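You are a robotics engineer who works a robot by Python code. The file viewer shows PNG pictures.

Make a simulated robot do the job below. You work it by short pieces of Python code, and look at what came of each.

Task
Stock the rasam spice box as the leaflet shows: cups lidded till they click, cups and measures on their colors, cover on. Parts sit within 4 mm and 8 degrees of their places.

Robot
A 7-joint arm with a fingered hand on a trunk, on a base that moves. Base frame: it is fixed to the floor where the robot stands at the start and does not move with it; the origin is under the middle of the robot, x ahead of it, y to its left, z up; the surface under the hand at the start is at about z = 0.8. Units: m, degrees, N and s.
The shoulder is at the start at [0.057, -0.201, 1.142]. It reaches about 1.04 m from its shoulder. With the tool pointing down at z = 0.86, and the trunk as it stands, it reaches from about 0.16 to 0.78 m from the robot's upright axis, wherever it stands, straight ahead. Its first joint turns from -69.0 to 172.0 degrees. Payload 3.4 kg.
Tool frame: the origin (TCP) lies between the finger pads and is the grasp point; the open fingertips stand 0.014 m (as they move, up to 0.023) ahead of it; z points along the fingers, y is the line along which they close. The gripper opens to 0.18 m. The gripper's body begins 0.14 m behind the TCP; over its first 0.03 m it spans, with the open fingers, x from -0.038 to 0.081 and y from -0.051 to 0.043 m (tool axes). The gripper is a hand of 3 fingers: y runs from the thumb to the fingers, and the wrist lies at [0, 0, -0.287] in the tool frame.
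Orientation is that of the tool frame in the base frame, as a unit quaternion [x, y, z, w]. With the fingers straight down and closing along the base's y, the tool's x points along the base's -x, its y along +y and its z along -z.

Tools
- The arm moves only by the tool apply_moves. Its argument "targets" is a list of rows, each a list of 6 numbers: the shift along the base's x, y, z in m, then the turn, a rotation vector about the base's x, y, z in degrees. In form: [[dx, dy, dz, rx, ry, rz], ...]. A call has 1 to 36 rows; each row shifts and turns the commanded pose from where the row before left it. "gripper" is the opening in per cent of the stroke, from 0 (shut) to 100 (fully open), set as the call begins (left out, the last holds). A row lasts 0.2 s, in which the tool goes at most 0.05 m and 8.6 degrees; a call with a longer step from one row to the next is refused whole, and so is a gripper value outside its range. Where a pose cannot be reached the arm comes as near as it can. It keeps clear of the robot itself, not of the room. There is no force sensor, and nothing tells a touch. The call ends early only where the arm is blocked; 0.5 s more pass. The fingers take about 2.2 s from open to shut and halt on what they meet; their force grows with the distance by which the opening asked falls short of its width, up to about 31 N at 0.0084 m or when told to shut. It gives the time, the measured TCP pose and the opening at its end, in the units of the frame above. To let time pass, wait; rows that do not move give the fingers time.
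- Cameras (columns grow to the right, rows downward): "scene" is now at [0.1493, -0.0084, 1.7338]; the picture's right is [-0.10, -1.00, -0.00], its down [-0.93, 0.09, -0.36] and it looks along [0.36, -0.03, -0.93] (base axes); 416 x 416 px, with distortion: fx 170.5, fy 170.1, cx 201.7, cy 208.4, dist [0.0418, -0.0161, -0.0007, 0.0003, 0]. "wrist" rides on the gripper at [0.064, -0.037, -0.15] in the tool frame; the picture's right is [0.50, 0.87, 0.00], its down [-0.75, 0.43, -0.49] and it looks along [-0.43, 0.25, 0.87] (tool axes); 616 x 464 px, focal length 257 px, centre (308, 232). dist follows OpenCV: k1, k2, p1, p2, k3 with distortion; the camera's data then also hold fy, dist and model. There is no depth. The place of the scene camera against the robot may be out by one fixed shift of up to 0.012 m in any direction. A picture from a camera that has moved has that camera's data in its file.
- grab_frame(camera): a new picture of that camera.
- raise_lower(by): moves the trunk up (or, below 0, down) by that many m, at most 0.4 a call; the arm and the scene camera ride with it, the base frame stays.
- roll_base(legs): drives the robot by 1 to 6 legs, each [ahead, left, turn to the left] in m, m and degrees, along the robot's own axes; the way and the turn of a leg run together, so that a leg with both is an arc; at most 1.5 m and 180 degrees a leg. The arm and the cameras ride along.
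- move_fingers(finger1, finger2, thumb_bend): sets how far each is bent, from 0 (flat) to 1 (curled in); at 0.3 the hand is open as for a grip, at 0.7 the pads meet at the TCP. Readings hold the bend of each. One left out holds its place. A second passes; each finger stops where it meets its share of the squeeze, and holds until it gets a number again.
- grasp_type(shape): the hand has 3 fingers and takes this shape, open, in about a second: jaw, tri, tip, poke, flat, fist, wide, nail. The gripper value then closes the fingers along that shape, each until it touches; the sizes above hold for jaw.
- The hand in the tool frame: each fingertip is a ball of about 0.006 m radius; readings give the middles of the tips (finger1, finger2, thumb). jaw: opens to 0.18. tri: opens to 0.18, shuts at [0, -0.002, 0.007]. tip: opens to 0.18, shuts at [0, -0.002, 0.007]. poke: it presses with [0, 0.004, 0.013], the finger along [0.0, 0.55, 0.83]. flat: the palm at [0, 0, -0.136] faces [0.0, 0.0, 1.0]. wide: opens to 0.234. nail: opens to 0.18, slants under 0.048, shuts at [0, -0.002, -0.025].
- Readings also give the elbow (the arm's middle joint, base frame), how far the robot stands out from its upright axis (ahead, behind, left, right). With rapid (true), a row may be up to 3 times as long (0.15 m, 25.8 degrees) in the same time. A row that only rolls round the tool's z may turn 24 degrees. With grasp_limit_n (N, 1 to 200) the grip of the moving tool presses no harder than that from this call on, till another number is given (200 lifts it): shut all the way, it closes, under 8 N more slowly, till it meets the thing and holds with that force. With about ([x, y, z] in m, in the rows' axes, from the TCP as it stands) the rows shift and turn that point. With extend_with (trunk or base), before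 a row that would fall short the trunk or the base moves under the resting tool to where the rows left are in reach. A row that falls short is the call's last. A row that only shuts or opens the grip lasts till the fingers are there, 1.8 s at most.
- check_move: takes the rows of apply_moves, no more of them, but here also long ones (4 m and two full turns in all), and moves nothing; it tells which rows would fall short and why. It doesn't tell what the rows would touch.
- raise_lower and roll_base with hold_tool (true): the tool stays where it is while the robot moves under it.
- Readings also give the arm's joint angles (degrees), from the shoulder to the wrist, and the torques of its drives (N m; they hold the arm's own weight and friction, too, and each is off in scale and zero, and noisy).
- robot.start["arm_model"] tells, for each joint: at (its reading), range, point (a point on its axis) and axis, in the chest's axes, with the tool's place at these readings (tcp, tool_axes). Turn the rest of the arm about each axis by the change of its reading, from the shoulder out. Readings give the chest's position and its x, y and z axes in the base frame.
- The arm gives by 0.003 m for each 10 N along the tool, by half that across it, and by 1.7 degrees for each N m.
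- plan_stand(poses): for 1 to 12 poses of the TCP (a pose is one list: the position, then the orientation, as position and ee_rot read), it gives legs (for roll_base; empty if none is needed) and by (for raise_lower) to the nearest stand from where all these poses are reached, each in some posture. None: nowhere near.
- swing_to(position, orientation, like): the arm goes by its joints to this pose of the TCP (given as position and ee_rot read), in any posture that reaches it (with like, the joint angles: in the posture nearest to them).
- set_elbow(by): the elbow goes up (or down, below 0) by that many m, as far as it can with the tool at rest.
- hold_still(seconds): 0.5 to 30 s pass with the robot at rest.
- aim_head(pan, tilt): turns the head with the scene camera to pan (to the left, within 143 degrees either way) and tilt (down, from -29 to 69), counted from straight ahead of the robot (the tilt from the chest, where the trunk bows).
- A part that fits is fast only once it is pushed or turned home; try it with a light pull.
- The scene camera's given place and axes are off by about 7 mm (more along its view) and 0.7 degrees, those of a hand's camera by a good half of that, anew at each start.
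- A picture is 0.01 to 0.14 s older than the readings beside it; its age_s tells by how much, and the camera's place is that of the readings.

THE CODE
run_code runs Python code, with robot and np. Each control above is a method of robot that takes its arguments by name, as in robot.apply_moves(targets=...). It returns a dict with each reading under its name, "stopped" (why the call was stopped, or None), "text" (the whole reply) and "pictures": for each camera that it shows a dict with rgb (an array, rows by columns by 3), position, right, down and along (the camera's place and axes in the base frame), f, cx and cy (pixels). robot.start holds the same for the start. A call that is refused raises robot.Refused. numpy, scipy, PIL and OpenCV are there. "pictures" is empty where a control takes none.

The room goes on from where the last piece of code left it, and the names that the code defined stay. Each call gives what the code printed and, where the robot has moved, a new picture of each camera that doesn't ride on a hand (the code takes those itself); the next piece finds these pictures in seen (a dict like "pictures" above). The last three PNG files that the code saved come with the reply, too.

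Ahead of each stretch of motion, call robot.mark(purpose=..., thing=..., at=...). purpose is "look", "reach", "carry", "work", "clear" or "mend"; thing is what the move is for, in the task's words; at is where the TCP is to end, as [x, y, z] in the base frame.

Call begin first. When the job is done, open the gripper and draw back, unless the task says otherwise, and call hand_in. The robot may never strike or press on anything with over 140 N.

Request:
begin()

```text
The code runs in /workdir/runs/start0.
t: 0.0
position: [0.4995, 0.1581, 1.1333]
ee_rot: [0.0, 1.0, 0.0, 0.0]
grip_width: 0.1799
shape: jaw
bend: [0.3, 0.3, 0.3]
fingertips: [[0.0826, 0.0477, 0.0069], [-0.0831, 0.0477, 0.0073], [0.0003, -0.0965, 0.007]]
joint angles: [113.5, -1.1, -64.7, 85.9, 106.0, -115.2, 4.3]
joint torques: [20.27, 0.48, 7.64, -4.51, -1.04, -0.19, -0.38]
elbow: [0.4186, -0.1632, 1.2626]
trunk travel left (down, up): [-0.25, 0.292]
robot x, y, heading: [0.0013, -0.0014, 0.1]
stands out: [0.592, 0.255, 0.238, 0.27]
chest position: [0.0411, -0.0024, 1.1437]
chest axes: [[0.9918, 0.0002, -0.1274], [0.0, 1.0, 0.0013], [0.1274, -0.0013, 0.9918]]
head pan, tilt: [-5.6, 68.8]
at 0 s; pictures: scene
```

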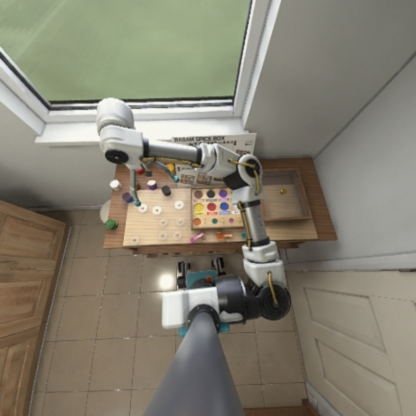

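```python
from PIL import Image
import cv2, json
print(robot.start.keys())
print(robot.start['arm_model'])
s=robot.grab_frame(camera='scene'); w=robot.grab_frame(camera='wrist')
print(s.keys()); print(s['text'])
S=s['pictures']['scene']; W=w['pictures']['wrist']
print({k:v for k,v in S.items() if k!='rgb'}); print({k:v for k,v in W.items() if k!='rgb'})
Image.fromarray(S['rgb']).crop((90,120,350,270)).resize((1560,900),Image.LANCZOS).save('s.png')
Image.fromarray(W['rgb']).resize((1232,928),Image.LANCZOS).save('w.png')
```

```text
dict_keys(['stopped', 'text', 't', 'position', 'ee_rot', 'grip_width', 'shape', 'bend', 'fingertips', 'joint angles', 'joint torques', 'elbow', 'trunk travel left (down, up)', 'robot x, y, heading', 'stands out', 'chest position', 'chest axes', 'head pan, tilt', 'pictures', 'arm_model'])
{'at': [113.49, -1.07, -64.65, 85.94, 106.02, -115.18, 4.28], 'range': [[-66.0, 170.0], [-23.0, 147.0], [-147.0, 147.0], [2.0, 144.0], [-164.0, 164.0], [-115.0, 115.0], [-172.0, 172.0]], 'point': [[0.0155, -0.1246, 0.0003], [0.0155, -0.1995, 0.0004], [0.1211, -0.1973, 0.0469], [0.3617, -0.1631, 0.1675], [0.3775, -0.0619, 0.2263], [0.4136, 0.1612, 0.3343], [0.4208, 0.1611, 0.2798]], 'axis': [[-0.0002, -1.0, 0.0013], [0.4022, -0.0012, -0.9155], [0.9154, 0.0191, 0.4021], [-0.3562, -0.4269, 0.8312], [-0.1223, 0.9032, 0.4115], [0.9887, 0.0746, 0.1301], [0.1305, -0.0017, -0.9914]], 'slides': [False, False, False, False, False, False, False], 'tcp': [0.4511, 0.1607, 0.0496], 'tool_axes': [[-0.9914, 0.0001, -0.1305], [0.0003, 1.0, -0.0017], [0.1305, -0.0017, -0.9914]]}
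dict_keys(['stopped', 'text', 'taken', 'pictures'])
taken
{'position': array([ 0.1493, -0.0084,  1.7338]), 'right': array([-9.720e-02, -9.953e-01, -9.000e-04]), 'down': array([-0.929 ,  0.0911, -0.3586]), 'along': array([ 0.357 , -0.034 , -0.9335]), 'f': 170.5, 'cx': 201.7, 'cy': 208.4, 'fy': 170.1, 'dist': array([ 0.0418, -0.0161, -0.0007,  0.0003,  0.    ]), 'model': 'radial', 'age_s': 0.046}
{'position': array([0.4372, 0.1209, 1.2823]), 'right': array([-0.5011,  0.8654,  0.002 ]), 'down': array([0.7541, 0.4356, 0.4914]), 'along': array([ 0.4244,  0.2477, -0.871 ]), 'f': 256.7, 'cx': 308.0, 'cy': 232.0, 'age_s': 0.023}
at 0 s; pictures: s.png, w.png
```

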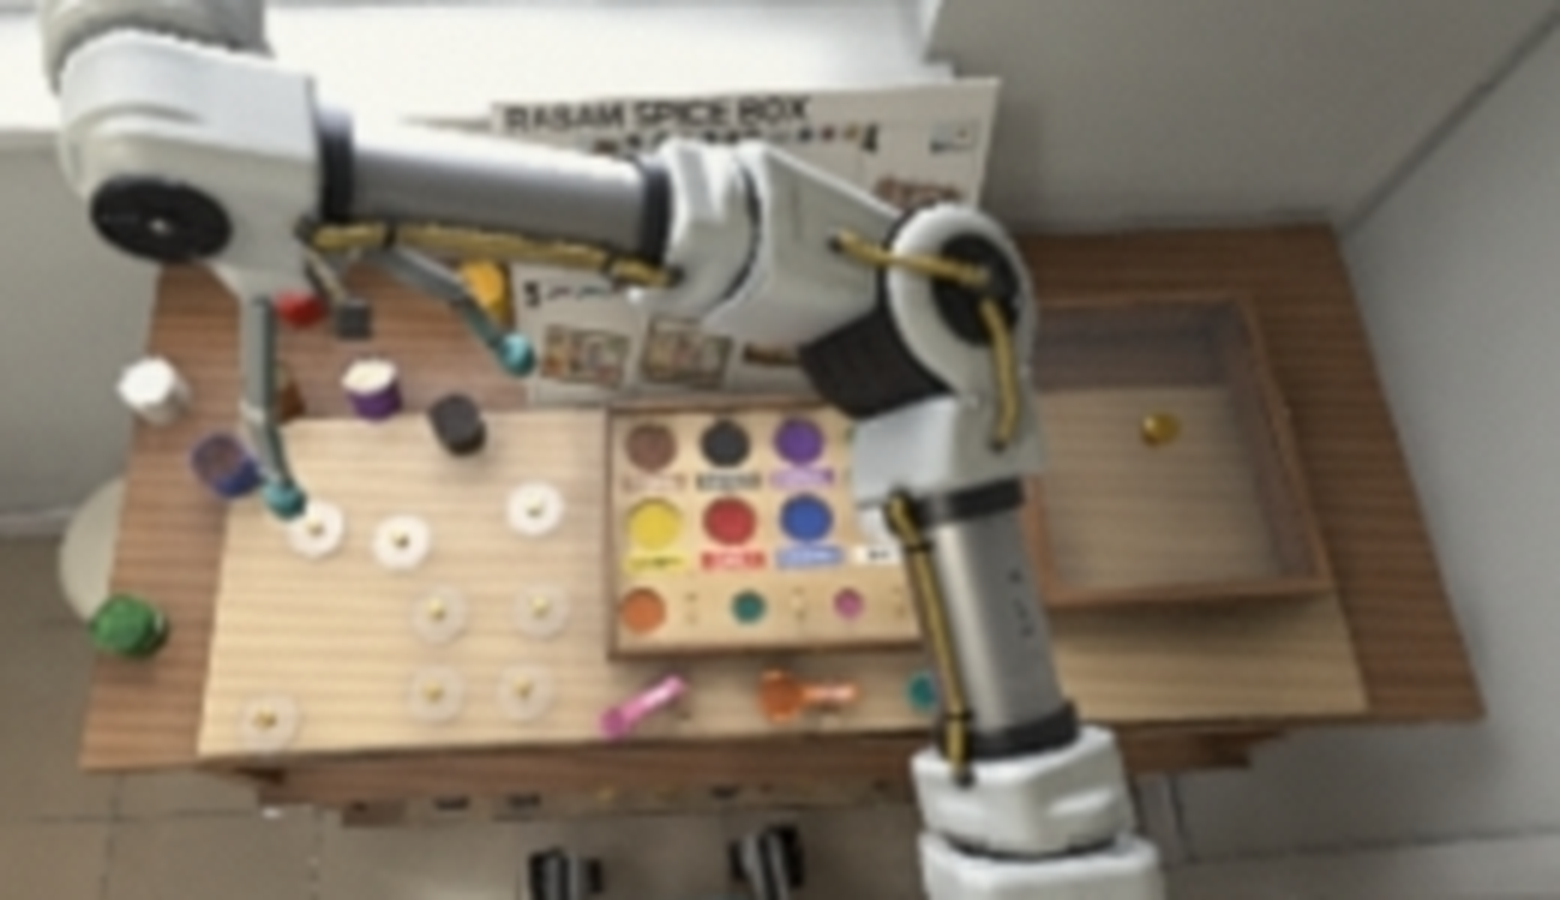

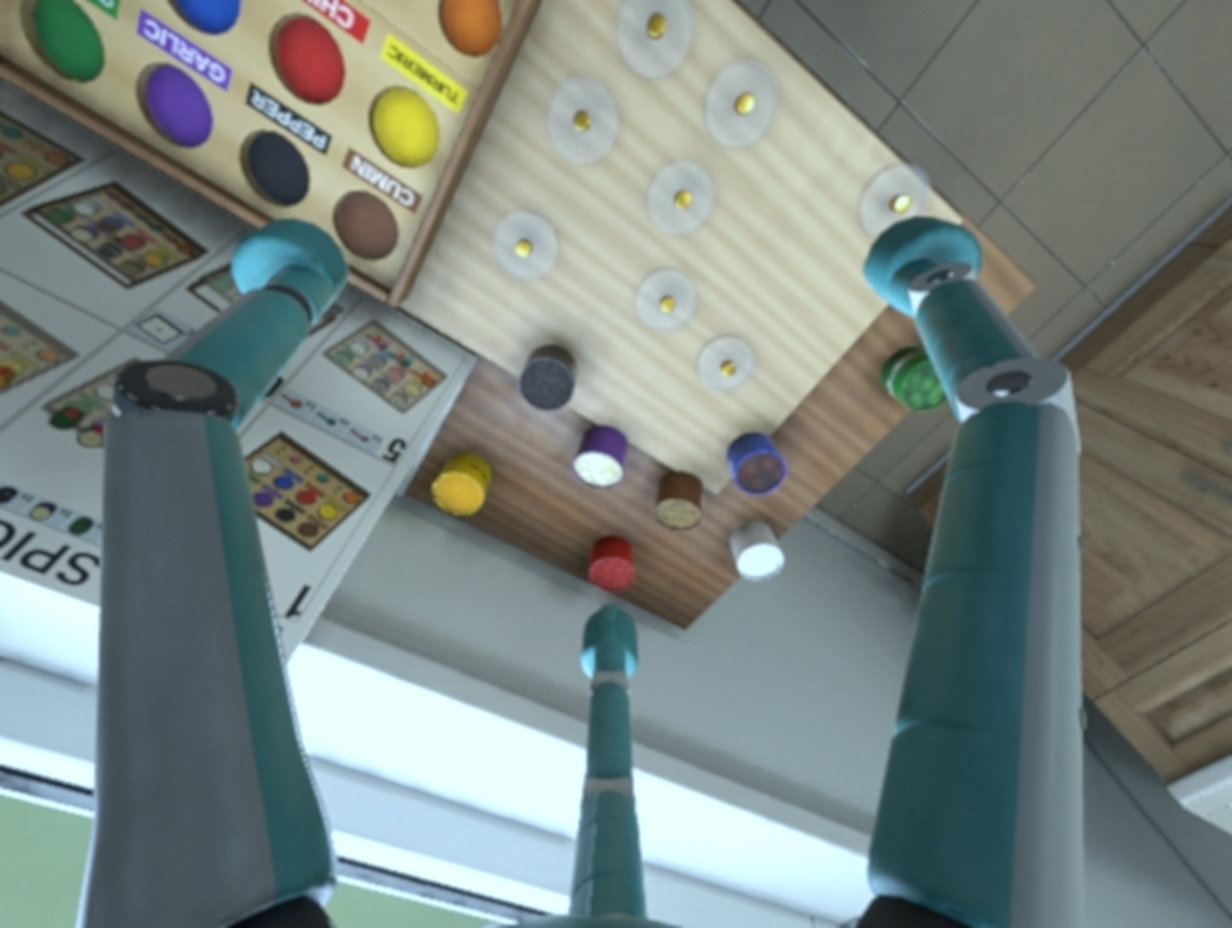

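```python
from scipy.spatial.transform import Rotation as Rot
def grab(cam,n=4):
    ps=[robot.grab_frame(camera=cam)['pictures'][cam] for i in range(n)]
    P=dict(ps[-1]); P['rgb']=np.mean([p['rgb'].astype(np.float32) for p in ps],0).round().astype(np.uint8)
    return P
def Rc(P):
    R=np.array([P['right'],P['down'],P['along']]).T
    u,s_,vt=np.linalg.svd(R); return u@vt
def Kc(P): return np.array([[P['f'],0,P['cx']],[0,P.get('fy',P['f']),P['cy']],[0,0,1.]])
def Dc(P): return np.array(P.get('dist',np.zeros(5)),float)
def ray(P,uv):
    x=cv2.undistortPoints(np.array(uv,float).reshape(-1,1,2),Kc(P),Dc(P)).reshape(-1,2)
    d=np.c_[x,np.ones(len(x))]@Rc(P).T
    d/=np.linalg.norm(d,axis=1,keepdims=True)
    return d[0] if np.ndim(uv)==1 else d
def onz(P,uv,z):
    d=ray(P,uv); o=np.array(P['position'])
    return o+d*((z-o[2])/d[...,2])[...,None] if d.ndim>1 else o+d*(z-o[2])/d[2]
def proj(P,X):
    X=np.array(X,float); Xc=(X.reshape(-1,3)-P['position'])@Rc(P)
    x=Xc[:,0]/Xc[:,2]; y=Xc[:,1]/Xc[:,2]; k1,k2,p1,p2,k3=Dc(P); r2=x*x+y*y
    f=1+k1*r2+k2*r2**2+k3*r2**3
    xd=x*f+2*p1*x*y+p2*(r2+2*x*x); yd=y*f+p1*(r2+2*y*y)+2*p2*x*y
    K=Kc(P); uv=np.c_[K[0,0]*xd+K[0,2],K[1,1]*yd+K[1,2]]
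    uv[Xc[:,2]<0.01]=-1e4
    return uv.reshape(X.shape[:-1]+(2,))
def tri(obs):
    A=np.zeros((3,3)); b=np.zeros(3)
    for P,uv in obs:
        d=ray(P,uv); M=np.eye(3)-np.outer(d,d); A+=M; b+=M@P['position']
    X=np.linalg.solve(A,b)
    return X,[float(np.round(np.linalg.norm(proj(P,X)-uv),1)) for P,uv in obs]
def ortho(P,z,xr,yr,res=0.001,grid=0.05):
    xs=np.arange(xr[1],xr[0],-res); ys=np.arange(yr[1],yr[0],-res)
    X,Y=np.meshgrid(xs,ys,indexing='ij')
    uv=proj(P,np.stack([X,Y,np.full_like(X,z)],-1)).astype(np.float32)
    im=cv2.remap(P['rgb'],uv[...,0],uv[...,1],cv2.INTER_CUBIC)
    if grid:
        ov=im.copy()
        for x in np.arange(np.ceil(xr[0]/grid)*grid,xr[1],grid):
            r=int(round((xr[1]-x)/res)); cv2.line(ov,(0,r),(im.shape[1],r),(0,255,255),1); cv2.putText(im,'%.3f'%x,(2,r-2),0,0.4,(255,0,0),1);cv2.putText(ov,'%.3f'%x,(2,r-2),0,0.4,(255,0,0),1)
        for y in np.arange(np.ceil(yr[0]/grid)*grid,yr[1],grid):
            c=int(round((yr[1]-y)/res)); cv2.line(ov,(c,0),(c,im.shape[0]),(0,255,255),1); cv2.putText(im,'%.3f'%y,(c+2,12),0,0.4,(255,0,0),1);cv2.putText(ov,'%.3f'%y,(c+2,12),0,0.4,(255,0,0),1)
        im=cv2.addWeighted(im,0.7,ov,0.3,0)
    return im
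def save(im,name,scale=1):
    I=Image.fromarray(im)
    if scale!=1: I=I.resize((int(I.width*scale),int(I.height*scale)),Image.BICUBIC)
    I.save(name)
S0=grab('scene',12); W0=grab('wrist',8)
sc=lambda u,v:np.array([90+(u+.5)/6-.5,120+(v+.5)/6-.5])
wc=lambda u,v:np.array([(u+.5)/2-.5,(v+.5)/2-.5])
pairs={'l1':((535,510),(523,248)),'l2':((401,540),(667,304)),'l3':((316,528),(728,368)),'l4':((437,610),(683,199)),'l5':((541,608),(582,121)),'l6':((434,692),(745,103)),'l7':((523,690),(656,25)),'l8':((266,719),(901,203)),
'cumin':((650,446),(366,225)),'pepper':((725,443),(277,168)),'garlic':((798,440),(177,105)),'turm':((653,523),(405,126)),'chili':((730,520),(309,59)),
'tableFL':((83,768),(1035,287)),'gar':((370,376),(599,469)),'salt':((148,383),(760,560))}
for k,(a,b) in pairs.items(): print(k,*tri([(S0,sc(*a)),(W0,wc(*b))]))
save(ortho(S0,0.8,(0.15,0.8),(-0.75,0.6),0.001),'s.png')
save(ortho(W0,0.8,(0.15,0.8),(-0.3,0.6),0.0007),'w.png')
```

```text
l1 [0.51380541 0.0840133  0.86881046] [0.2, 0.9]
l2 [0.4910159  0.19892852 0.88450178] [0.3, 1.1]
l3 [0.51066221 0.27295644 0.87935561] [0.8, 2.3]
l4 [0.42587237 0.17066061 0.87578484] [0.2, 0.8]
l5 [0.42162839 0.08413127 0.86379908] [0.3, 1.0]
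l6 [0.3567398  0.17675291 0.86223009] [0.3, 1.1]
l7 [0.35174059 0.10216585 0.85845992] [0.1, 0.4]
l8 [0.34753586 0.31685444 0.85784202] [0.9, 2.8]
cumin [ 0.561305   -0.02398042  0.87171405] [1.2, 4.5]
pepper [ 0.56164138 -0.09474089  0.85967428] [1.4, 5.7]
garlic [ 0.55918963 -0.16451843  0.8556963 ] [1.5, 6.3]
turm [ 0.48715788 -0.01972376  0.8690455 ] [0.9, 3.8]
chili [ 0.48555392 -0.09014459  0.85923316] [1.2, 5.0]
tableFL [0.32858257 0.48734021 0.8152363 ] [1.0, 2.9]
gar [0.53792891 0.17151948 1.08720842] [0.2, 0.7]
salt [0.68859563 0.45168455 0.83926995] [1.6, 4.1]
at 0 s; pictures: s.png, w.png
```

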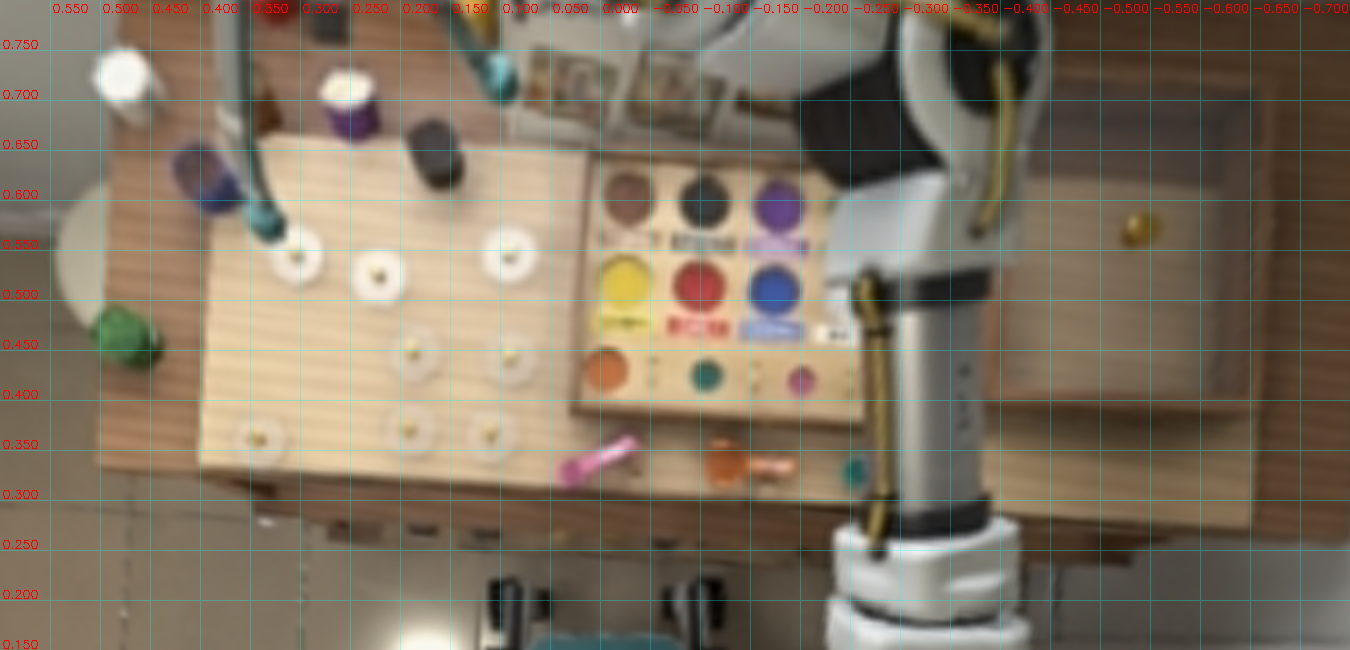

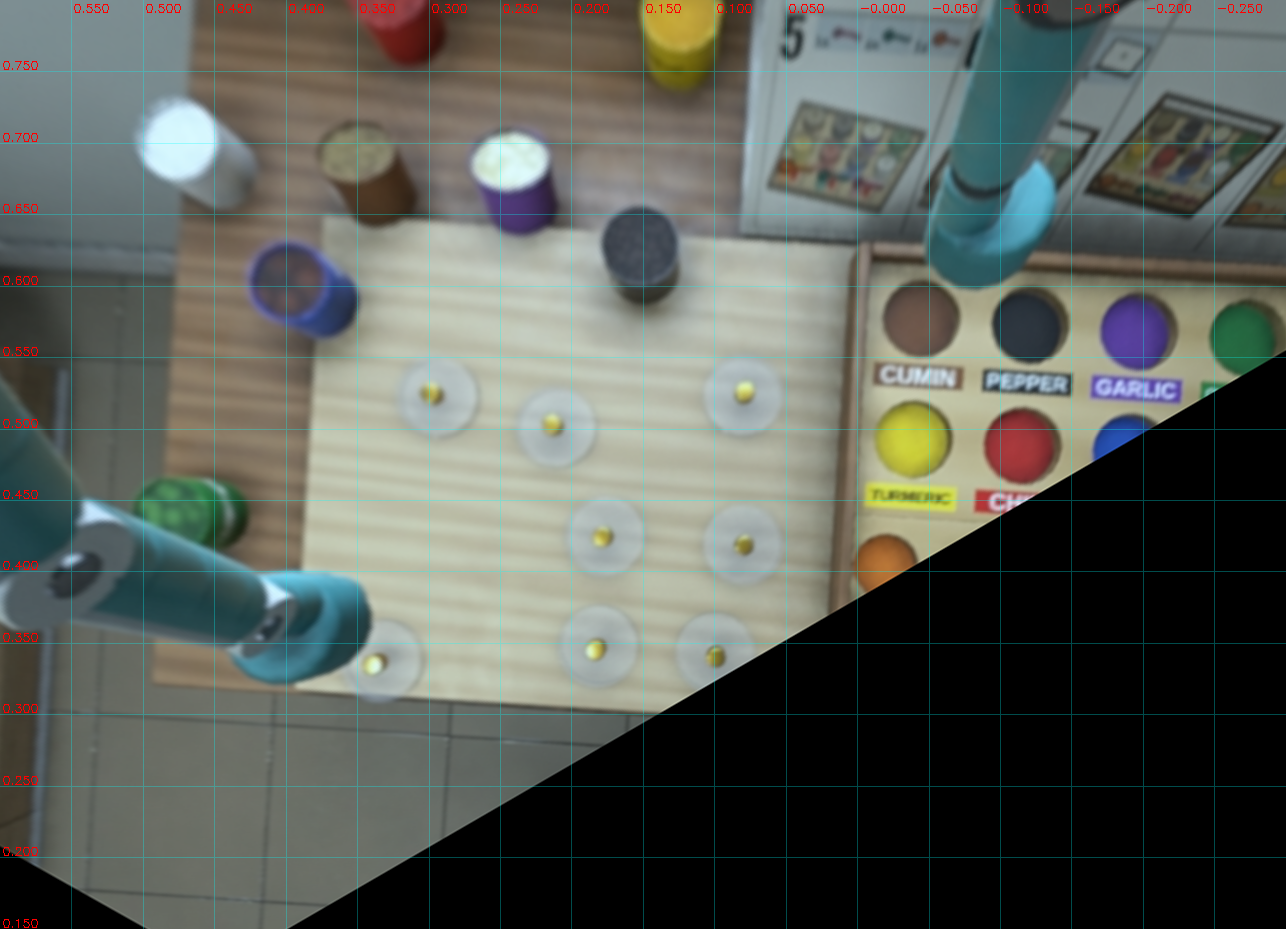

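```python
for k,(a,b) in {'5':((533,293),(395,450)),'pic5':((586,355),(385,367)),'BL':((531,402),(475,352))}.items(): print(k,*tri([(S0,sc(*a)),(W0,wc(*b))]))
for uv in [(492,102),(998,79)]:
    for z in (1.0,1.05,1.1,1.15): print(uv,onz(S0,sc(*uv),z))
save(np.ascontiguousarray(W0['rgb'][::-1,::-1]),'w.png',2.5)
R0=Rot.from_quat([0,1,0,0])
def Rt(yaw=0,pitch=0,roll=0):
    # pitch>0: fingers lean forward (+x); yaw about base z
    return Rot.from_euler('y',-pitch,degrees=True)*Rot.from_euler('x',roll,degrees=True)*Rot.from_euler('z',yaw,degrees=True)*R0
st=robot.start
cur_p=np.array(st['position']); cur_R=Rot.from_quat(st['ee_rot'])
for p,yaw,pitch in [((0.50,-0.13,1.08),-30,20),((0.50,-0.13,1.08),-30,0),((0.48,-0.13,1.05),-30,30)]:
    d=np.r_[np.array(p)-cur_p,(Rt(yaw,pitch)*cur_R.inv()).as_rotvec(degrees=True)]
    print(robot.check_move(targets=[d.tolist()])['text'])
```

```text
5 [0.69094355 0.06625541 0.93525984] [1.7, 6.0]
pic5 [0.65174903 0.02655776 0.88932344] [1.3, 4.7]
BL [0.59849834 0.08229409 0.90412968] [1.6, 5.9]
(492, 102) [0.86402147 0.08741243 1.        ]
(492, 102) [0.81532146 0.08088392 1.05      ]
(492, 102) [0.76662144 0.07435541 1.1       ]
(492, 102) [0.71792142 0.0678269  1.15      ]
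(998, 79) [ 0.84385792 -0.37406118  1.        ]
(998, 79) [ 0.79653181 -0.34914559  1.05      ]
(998, 79) [ 0.74920571 -0.32423     1.1       ]
(998, 79) [ 0.7018796  -0.29931441  1.15      ]
every row is in reach
fingertips at the last pose, as now bent (base frame): [[0.456, -0.046, 1.058], [0.591, -0.129, 1.107], [0.456, -0.212, 1.058]]
every row is in reach
fingertips at the last pose, as now bent (base frame): [[0.451, -0.046, 1.074], [0.595, -0.129, 1.074], [0.451, -0.212, 1.074]]
would fall short: row 1 (row 1: joint 4 at its end (1 is at the shoulder); short by 0.032 m and 5.0 degrees; another posture of the arm reaches the last pose; with extend_with the robot looks for a place from which the rows are in reach)
fingertips at the last pose, as now bent (base frame): [[0.441, -0.046, 1.021], [0.565, -0.129, 1.093], [0.441, -0.212, 1.021]]
at 0 s; pictures: scene, w.png
```

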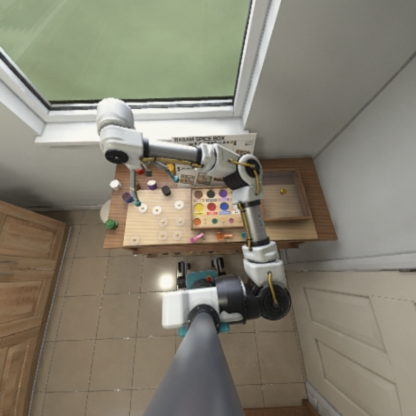

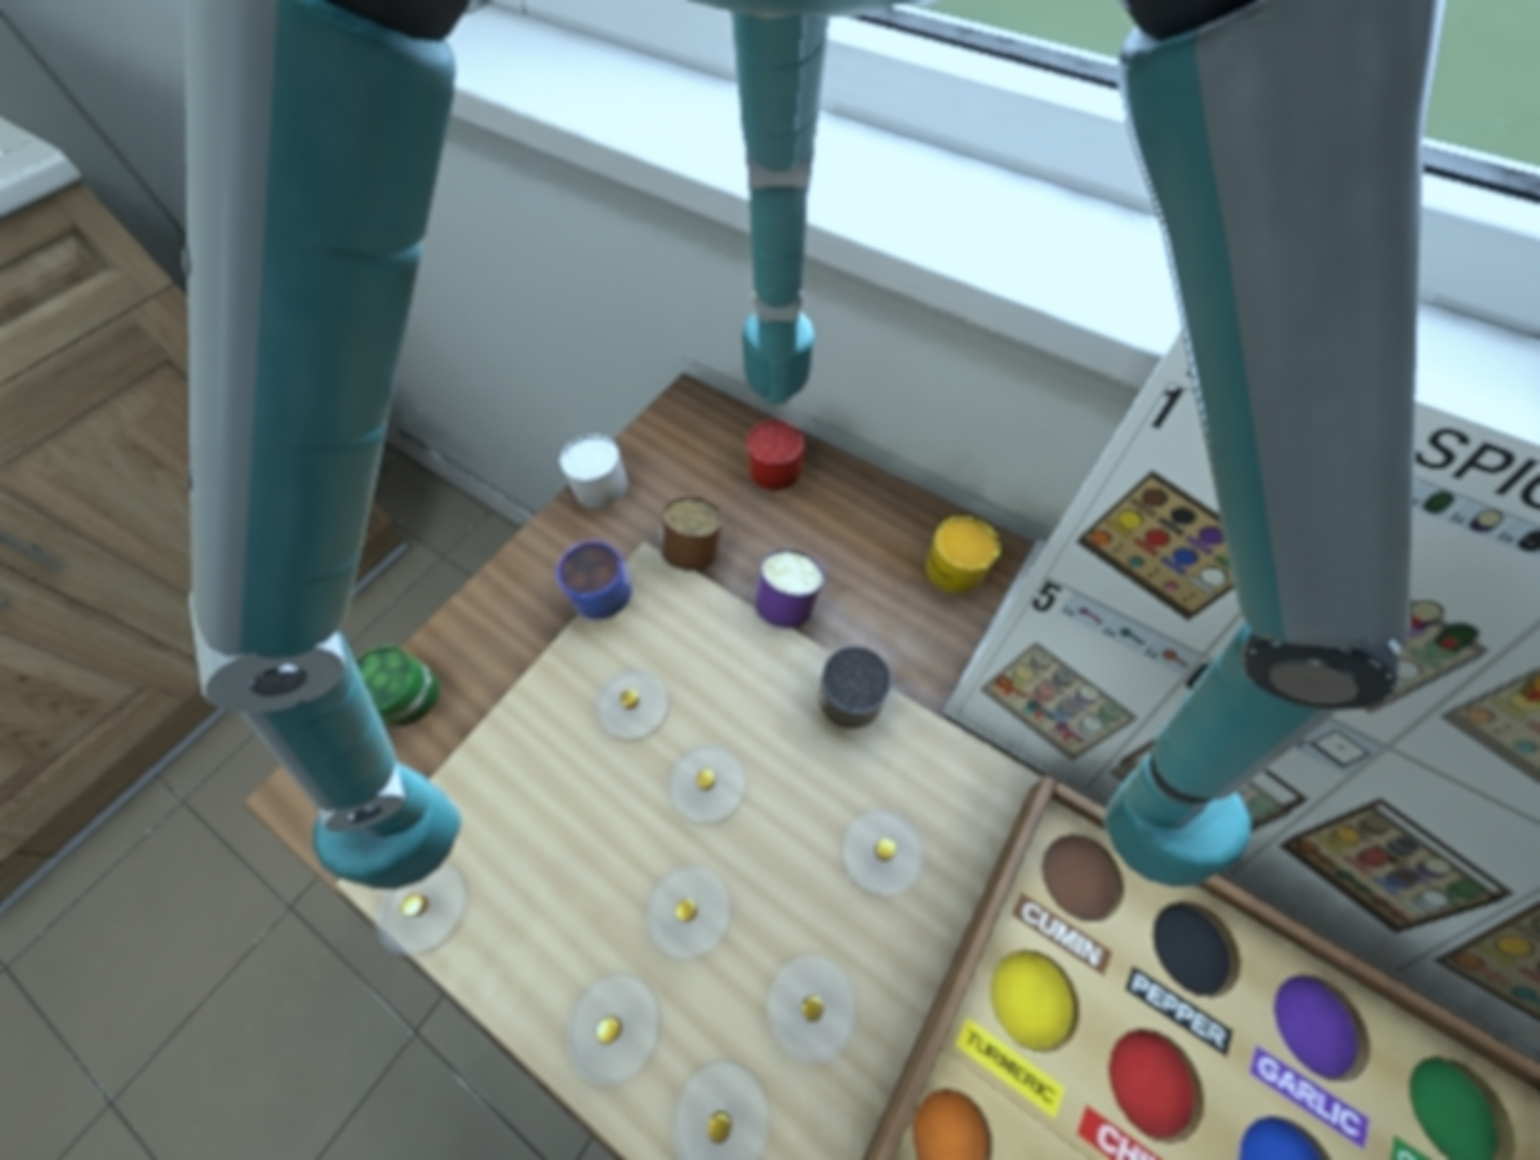

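```python
from scipy.spatial.transform import Slerp
last=st
def upd(r):
    global last
    last=r
    if r.get('stopped'): print('STOPPED',r['stopped'])
    return r
def pose(): return np.array(last['position']),Rot.from_quat(last['ee_rot'])
cmd_p=cur_p.copy(); cmd_R=cur_R
def rows_to(way,step=0.045,astep=8.0,p0=None,R0_=None,ease=True):
    # way: list of (pos,Rot[,step]) ; returns rows along polyline
    p=cmd_p if p0 is None else p0; R=cmd_R if R0_ is None else R0_
    rows=[]
    for wp in way:
        q=np.array(wp[0],float); Q=R if wp[1] is None else wp[1]; s_=wp[2] if len(wp)>2 else step
        rv=(Q*R.inv()).as_rotvec(degrees=True)
        n=max(1,int(np.ceil(max(np.linalg.norm(q-p)/s_,np.linalg.norm(rv)/astep)-1e-9)))
        rows+= [np.r_[(q-p)/n,rv/n].tolist()]*n
        p,R=q,Q
    return rows,p,R
def brief(r):
    p=np.array(r['position']); R=Rot.from_quat(r['ee_rot'])
    print('t',r['t'],'p',p,'err mm',np.round((p-cmd_p)*1000,1),'rot err',np.round((R*cmd_R.inv()).as_rotvec(degrees=True),1),'grip',r['grip_width'],'q',r['joint angles'],'base',r['robot x, y, heading'])
def go(way,step=0.045,astep=8.0,**kw):
    global cmd_p,cmd_R
    rows,p,R=rows_to(way,step,astep)
    r=upd(robot.apply_moves(targets=rows,**kw))
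    cmd_p,cmd_R=p,R
    brief(r)
    return r
def chk(way,step=0.045):
    rows,p,R=rows_to(way,10,179)
    t=robot.check_move(targets=rows)['text']; print(t.split('\nfingertips')[0]); return t
tgt=(0.52,-0.13,1.06)
chk([(tgt,Rt(-30,20))])
robot.mark(purpose='look',thing='leaflet',at=list(tgt))
r=go([(tgt,Rt(-30,20))])
print(r['text']); print(r['pictures'].keys())
W1=grab('wrist',8); S1=grab('scene',8)
save(np.ascontiguousarray(W1['rgb'][::-1,::-1]),'w.png',2.5)
save(S1['rgb'][120:270,90:350],'s.png',6)
```

```text
every row is in reach
t 2.9 p [ 0.5193 -0.1318  1.0613] err mm [-0.7 -1.8  1.3] rot err [0.1 0.1 0.1] grip 0.1799 q [120.2, 48.8, -83.3, 133.6, 97.7, -95.3, 25.0] base [0.0013, -0.0014, 0.1]
t: 2.9
position: [0.5193, -0.1318, 1.0613]
ee_rot: [0.254, 0.952, 0.046, 0.167]
grip_width: 0.1799
shape: jaw
bend: [0.3, 0.3, 0.3]
fingertips: [[0.0826, 0.0477, 0.0069], [-0.0831, 0.0477, 0.0073], [0.0003, -0.0965, 0.007]]
joint angles: [120.2, 48.8, -83.3, 133.6, 97.7, -95.3, 25.0]
joint torques: [15.97, -4.18, 6.72, -6.72, -1.22, -0.16, -0.41]
elbow: [0.3107, -0.4704, 1.2561]
joints allow a turn about the tool's z of: [150.0, -190.0]
trunk travel left (down, up): [-0.25, 0.292]
robot x, y, heading: [0.0013, -0.0014, 0.1]
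stands out: [0.621, 0.255, 0.238, 0.547]
chest position: [0.0404, -0.0045, 1.1456]
chest axes: [[0.9921, 0.0005, -0.1252], [0.0, 1.0, 0.0041], [0.1252, -0.0041, 0.9921]]
head pan, tilt: [-5.6, 68.8]
dict_keys([])
at 3 s; pictures: scene, w.png, s.png
```

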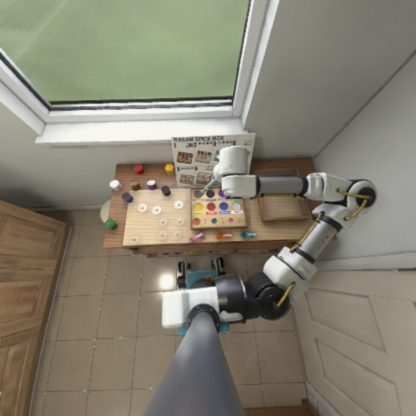

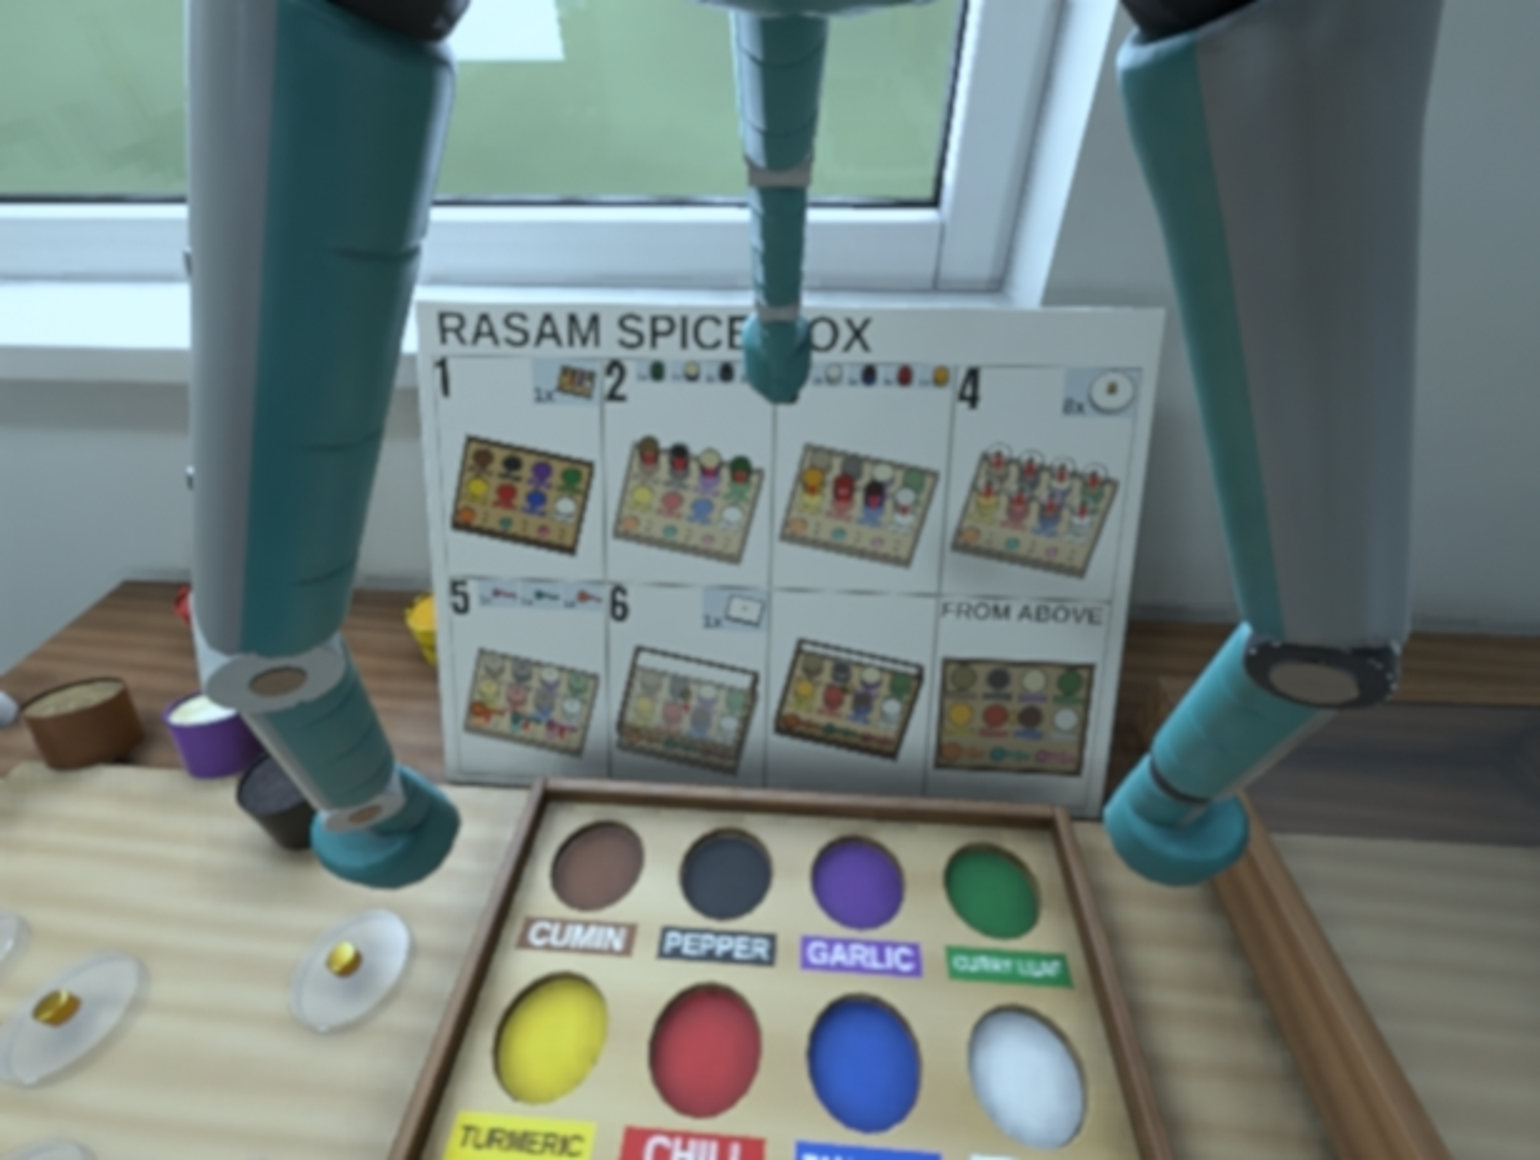

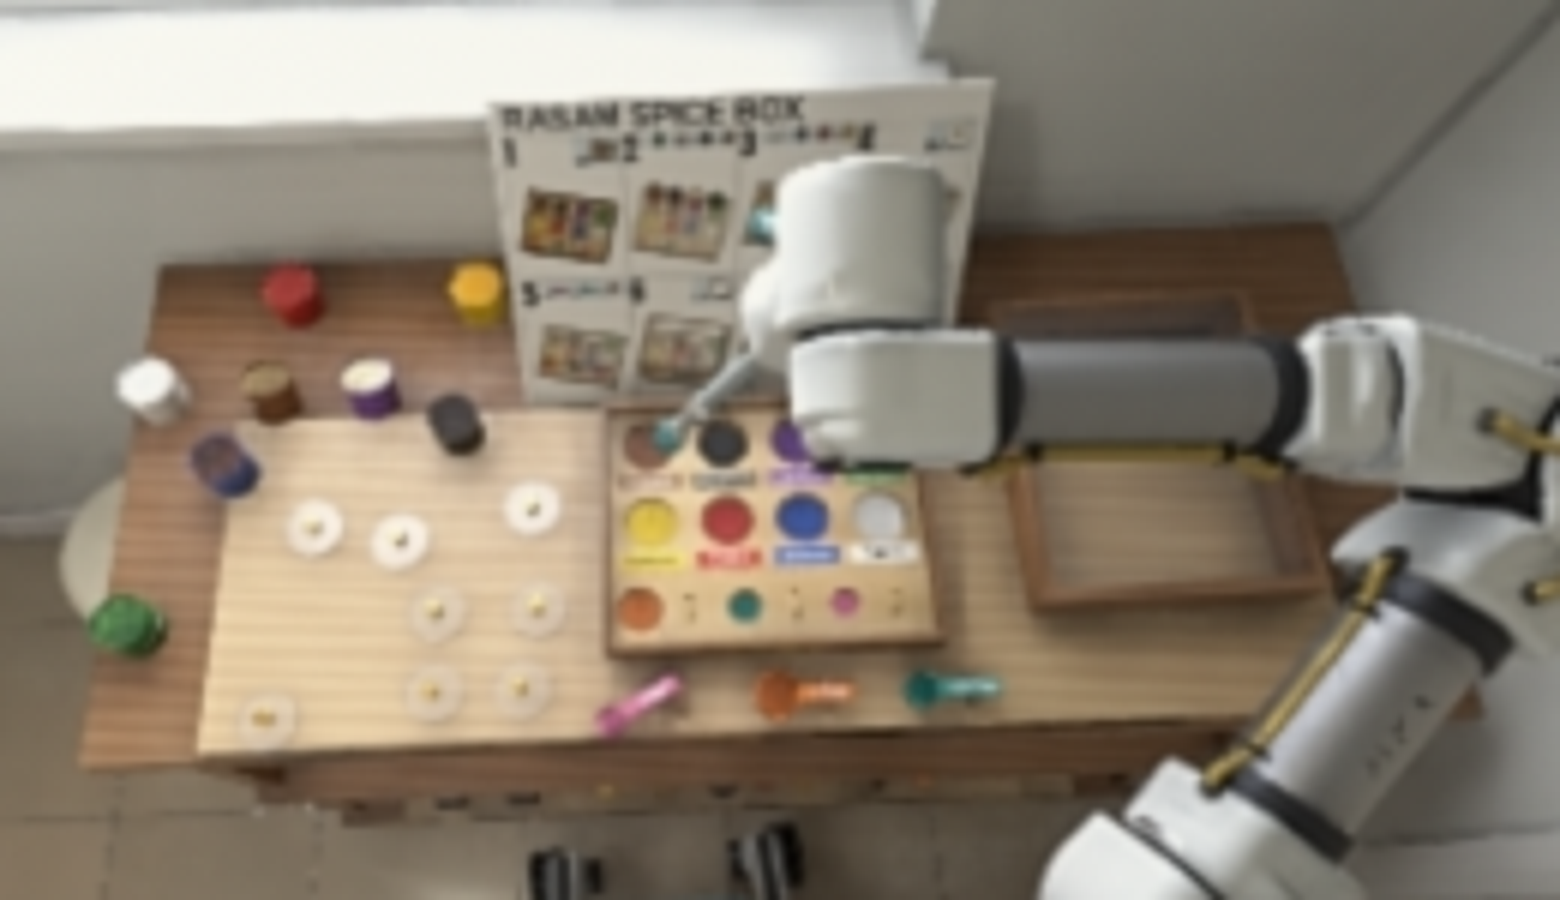

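```python
W1=grab('wrist',30)
def sharpen(im,s=1.0,a=1.2):
    f=im.astype(np.float32); return np.clip(f+a*(f-cv2.GaussianBlur(f,(0,0),s)),0,255).astype(np.uint8)
im=np.ascontiguousarray(W1['rgb'][::-1,::-1])
save(sharpen(im)[115:330,160:475],'w.png',5)
fl=lambda u,v,s=2.5:np.array([615-((u+.5)/s-.5),463-((v+.5)/s-.5)])
pairs={'cumin':((1081,877),(597,865)),'pepper':((1193,948),(726,874)),'garlic':((1318,1027),(858,882)),'turm':((1034,1000),(551,1037)),'chili':((1153,1083),(706,1049)),
'l1':((885,849),(343,959)),'l2':((705,778),(56,1007)),'boxBL':((1045,780),(535,780)),'leafBL':((945,712),(447,782)),'five':((1045,598),(460,597)),'one':((1165,405),(444,378)),
'tabBL':((685,373),(123,580)),'boardBL':((643,542),(25,765)),'CUMIN':((1062,935),(577,936)),'PEPPER':((1180,1012),(717,946)),'GARLIC':((1310,1092),(861,956))}
for k,(a,b) in pairs.items(): print(k,*tri([(W0,fl(*a)),(W1,fl(*b))]))
```

```text
cumin [ 0.56827151 -0.03551374  0.82413609] [0.7, 0.9]
pepper [ 0.56369818 -0.10727509  0.82348007] [0.8, 1.0]
garlic [ 0.55908457 -0.17929615  0.82388792] [0.8, 0.9]
turm [ 0.48825318 -0.030781    0.82481175] [0.8, 1.3]
chili [ 0.48394827 -0.10216154  0.82404847] [0.9, 1.3]
l1 [0.52037783 0.08135337 0.82431969] [0.4, 0.7]
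l2 [0.50018387 0.20987345 0.82113683] [0.1, 0.3]
boxBL [0.61122069 0.00762323 0.83880856] [0.2, 0.2]
leafBL [0.63610877 0.08113707 0.79952139] [1.0, 1.3]
five [0.69796847 0.06235149 0.90656066] [0.4, 0.4]
one [0.76754304 0.06159152 1.01994217] [1.4, 1.1]
tabBL [0.85004208 0.46512742 0.79036412] [0.4, 0.5]
boardBL [0.64999166 0.37582202 0.79545815] [0.2, 0.3]
CUMIN [ 0.52960467 -0.03378059  0.82818495] [0.4, 0.6]
PEPPER [ 0.52493772 -0.10494317  0.82955635] [0.7, 1.0]
GARLIC [ 0.52248017 -0.17677012  0.82735849] [1.7, 2.2]
at 3 s; pictures: w.png
```

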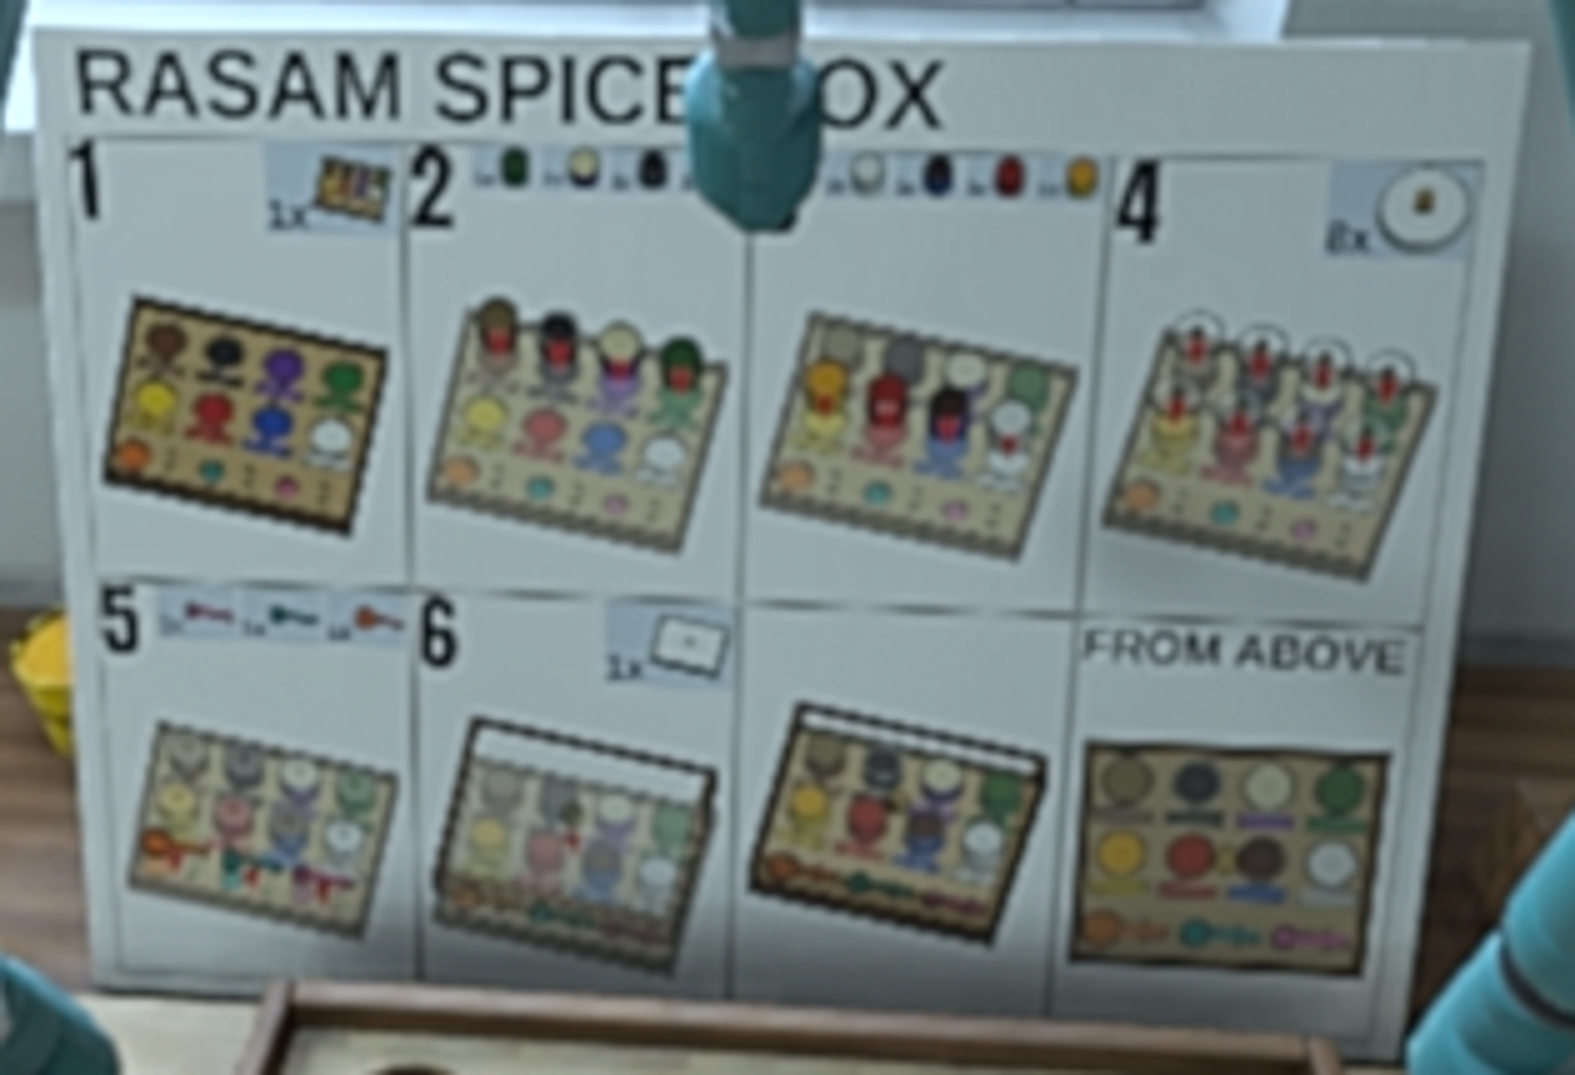

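```python
def zoom(P,c,half=30,s=10,flip=True,sh=True):
    # returns crop around pixel c (raw coords), flipped by 180 if flip
    M=np.array([[(-1 if flip else 1)/s,0,c[0]+(1 if flip else -1)*half],[0,(-1 if flip else 1)/s,c[1]+(1 if flip else -1)*half]])
    im=sharpen(P['rgb']) if sh else P['rgb']
    return cv2.warpAffine(im,M,(int(2*half*s),int(2*half*s)),flags=cv2.INTER_CUBIC|cv2.WARP_INVERSE_MAP),M
def drawpts(im,M,uv,col=(0,255,0),closed=True):
    q=(np.array(uv)-M[:,2])/M[0,0]
    cv2.polylines(im,[np.round(q*16).astype(np.int32)],closed,col,1,cv2.LINE_AA,4)
def circ(c,r,n=48):
    a=np.linspace(0,2*np.pi,n,endpoint=False); return np.array(c)+r*np.c_[np.cos(a),np.sin(a),0*a]
def tile(ims,n):
    h=max(i.shape[0] for i in ims); w=max(i.shape[1] for i in ims)
    ims=[cv2.copyMakeBorder(i,0,h-i.shape[0],0,w-i.shape[1],0) for i in ims]
    while len(ims)%n: ims.append(np.zeros_like(ims[0]))
    return np.vstack([np.hstack(ims[i:i+n]) for i in range(0,len(ims),n)])
print(tri([(W0,fl(691,519)),(W1,fl(75,701))]))
cups0={'brown':(691,519),'purple':(792,573),'black':(855,677),'blue':(593,568),'white':(591,459),'red':(775,441),'yellow':(965,542),'green':(383,677)}
ims=[]
for k,uv in cups0.items():
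    X=onz(W0,fl(*uv),0.84); print(k,X.round(4))
    im,M=zoom(W0,proj(W0,X-[0,0,0.02]),32,6)
    drawpts(im,M,proj(W0,circ(X,0.025))); drawpts(im,M,proj(W0,circ(X-[0,0,0.045],0.025)),(255,0,255))
    ims.append(im)
save(tile(ims,4),'a.png')
save(sharpen(np.ascontiguousarray(W1['rgb'][::-1,::-1]))[220:464,0:200],'w.png',5)
```

```text
(array([0.67277199, 0.33361978, 0.83449893]), [0.1, 0.2])
brown [0.6696 0.331  0.84  ]
purple [0.6663 0.2328 0.84  ]
black [0.6129 0.1507 0.84  ]
blue [0.5908 0.3727 0.84  ]
white [0.6791 0.4432 0.84  ]
red [0.7785 0.3125 0.84  ]
yellow [0.7625 0.1246 0.84  ]
green [0.4407 0.4485 0.84  ]
at 3 s; pictures: a.png, w.png
```

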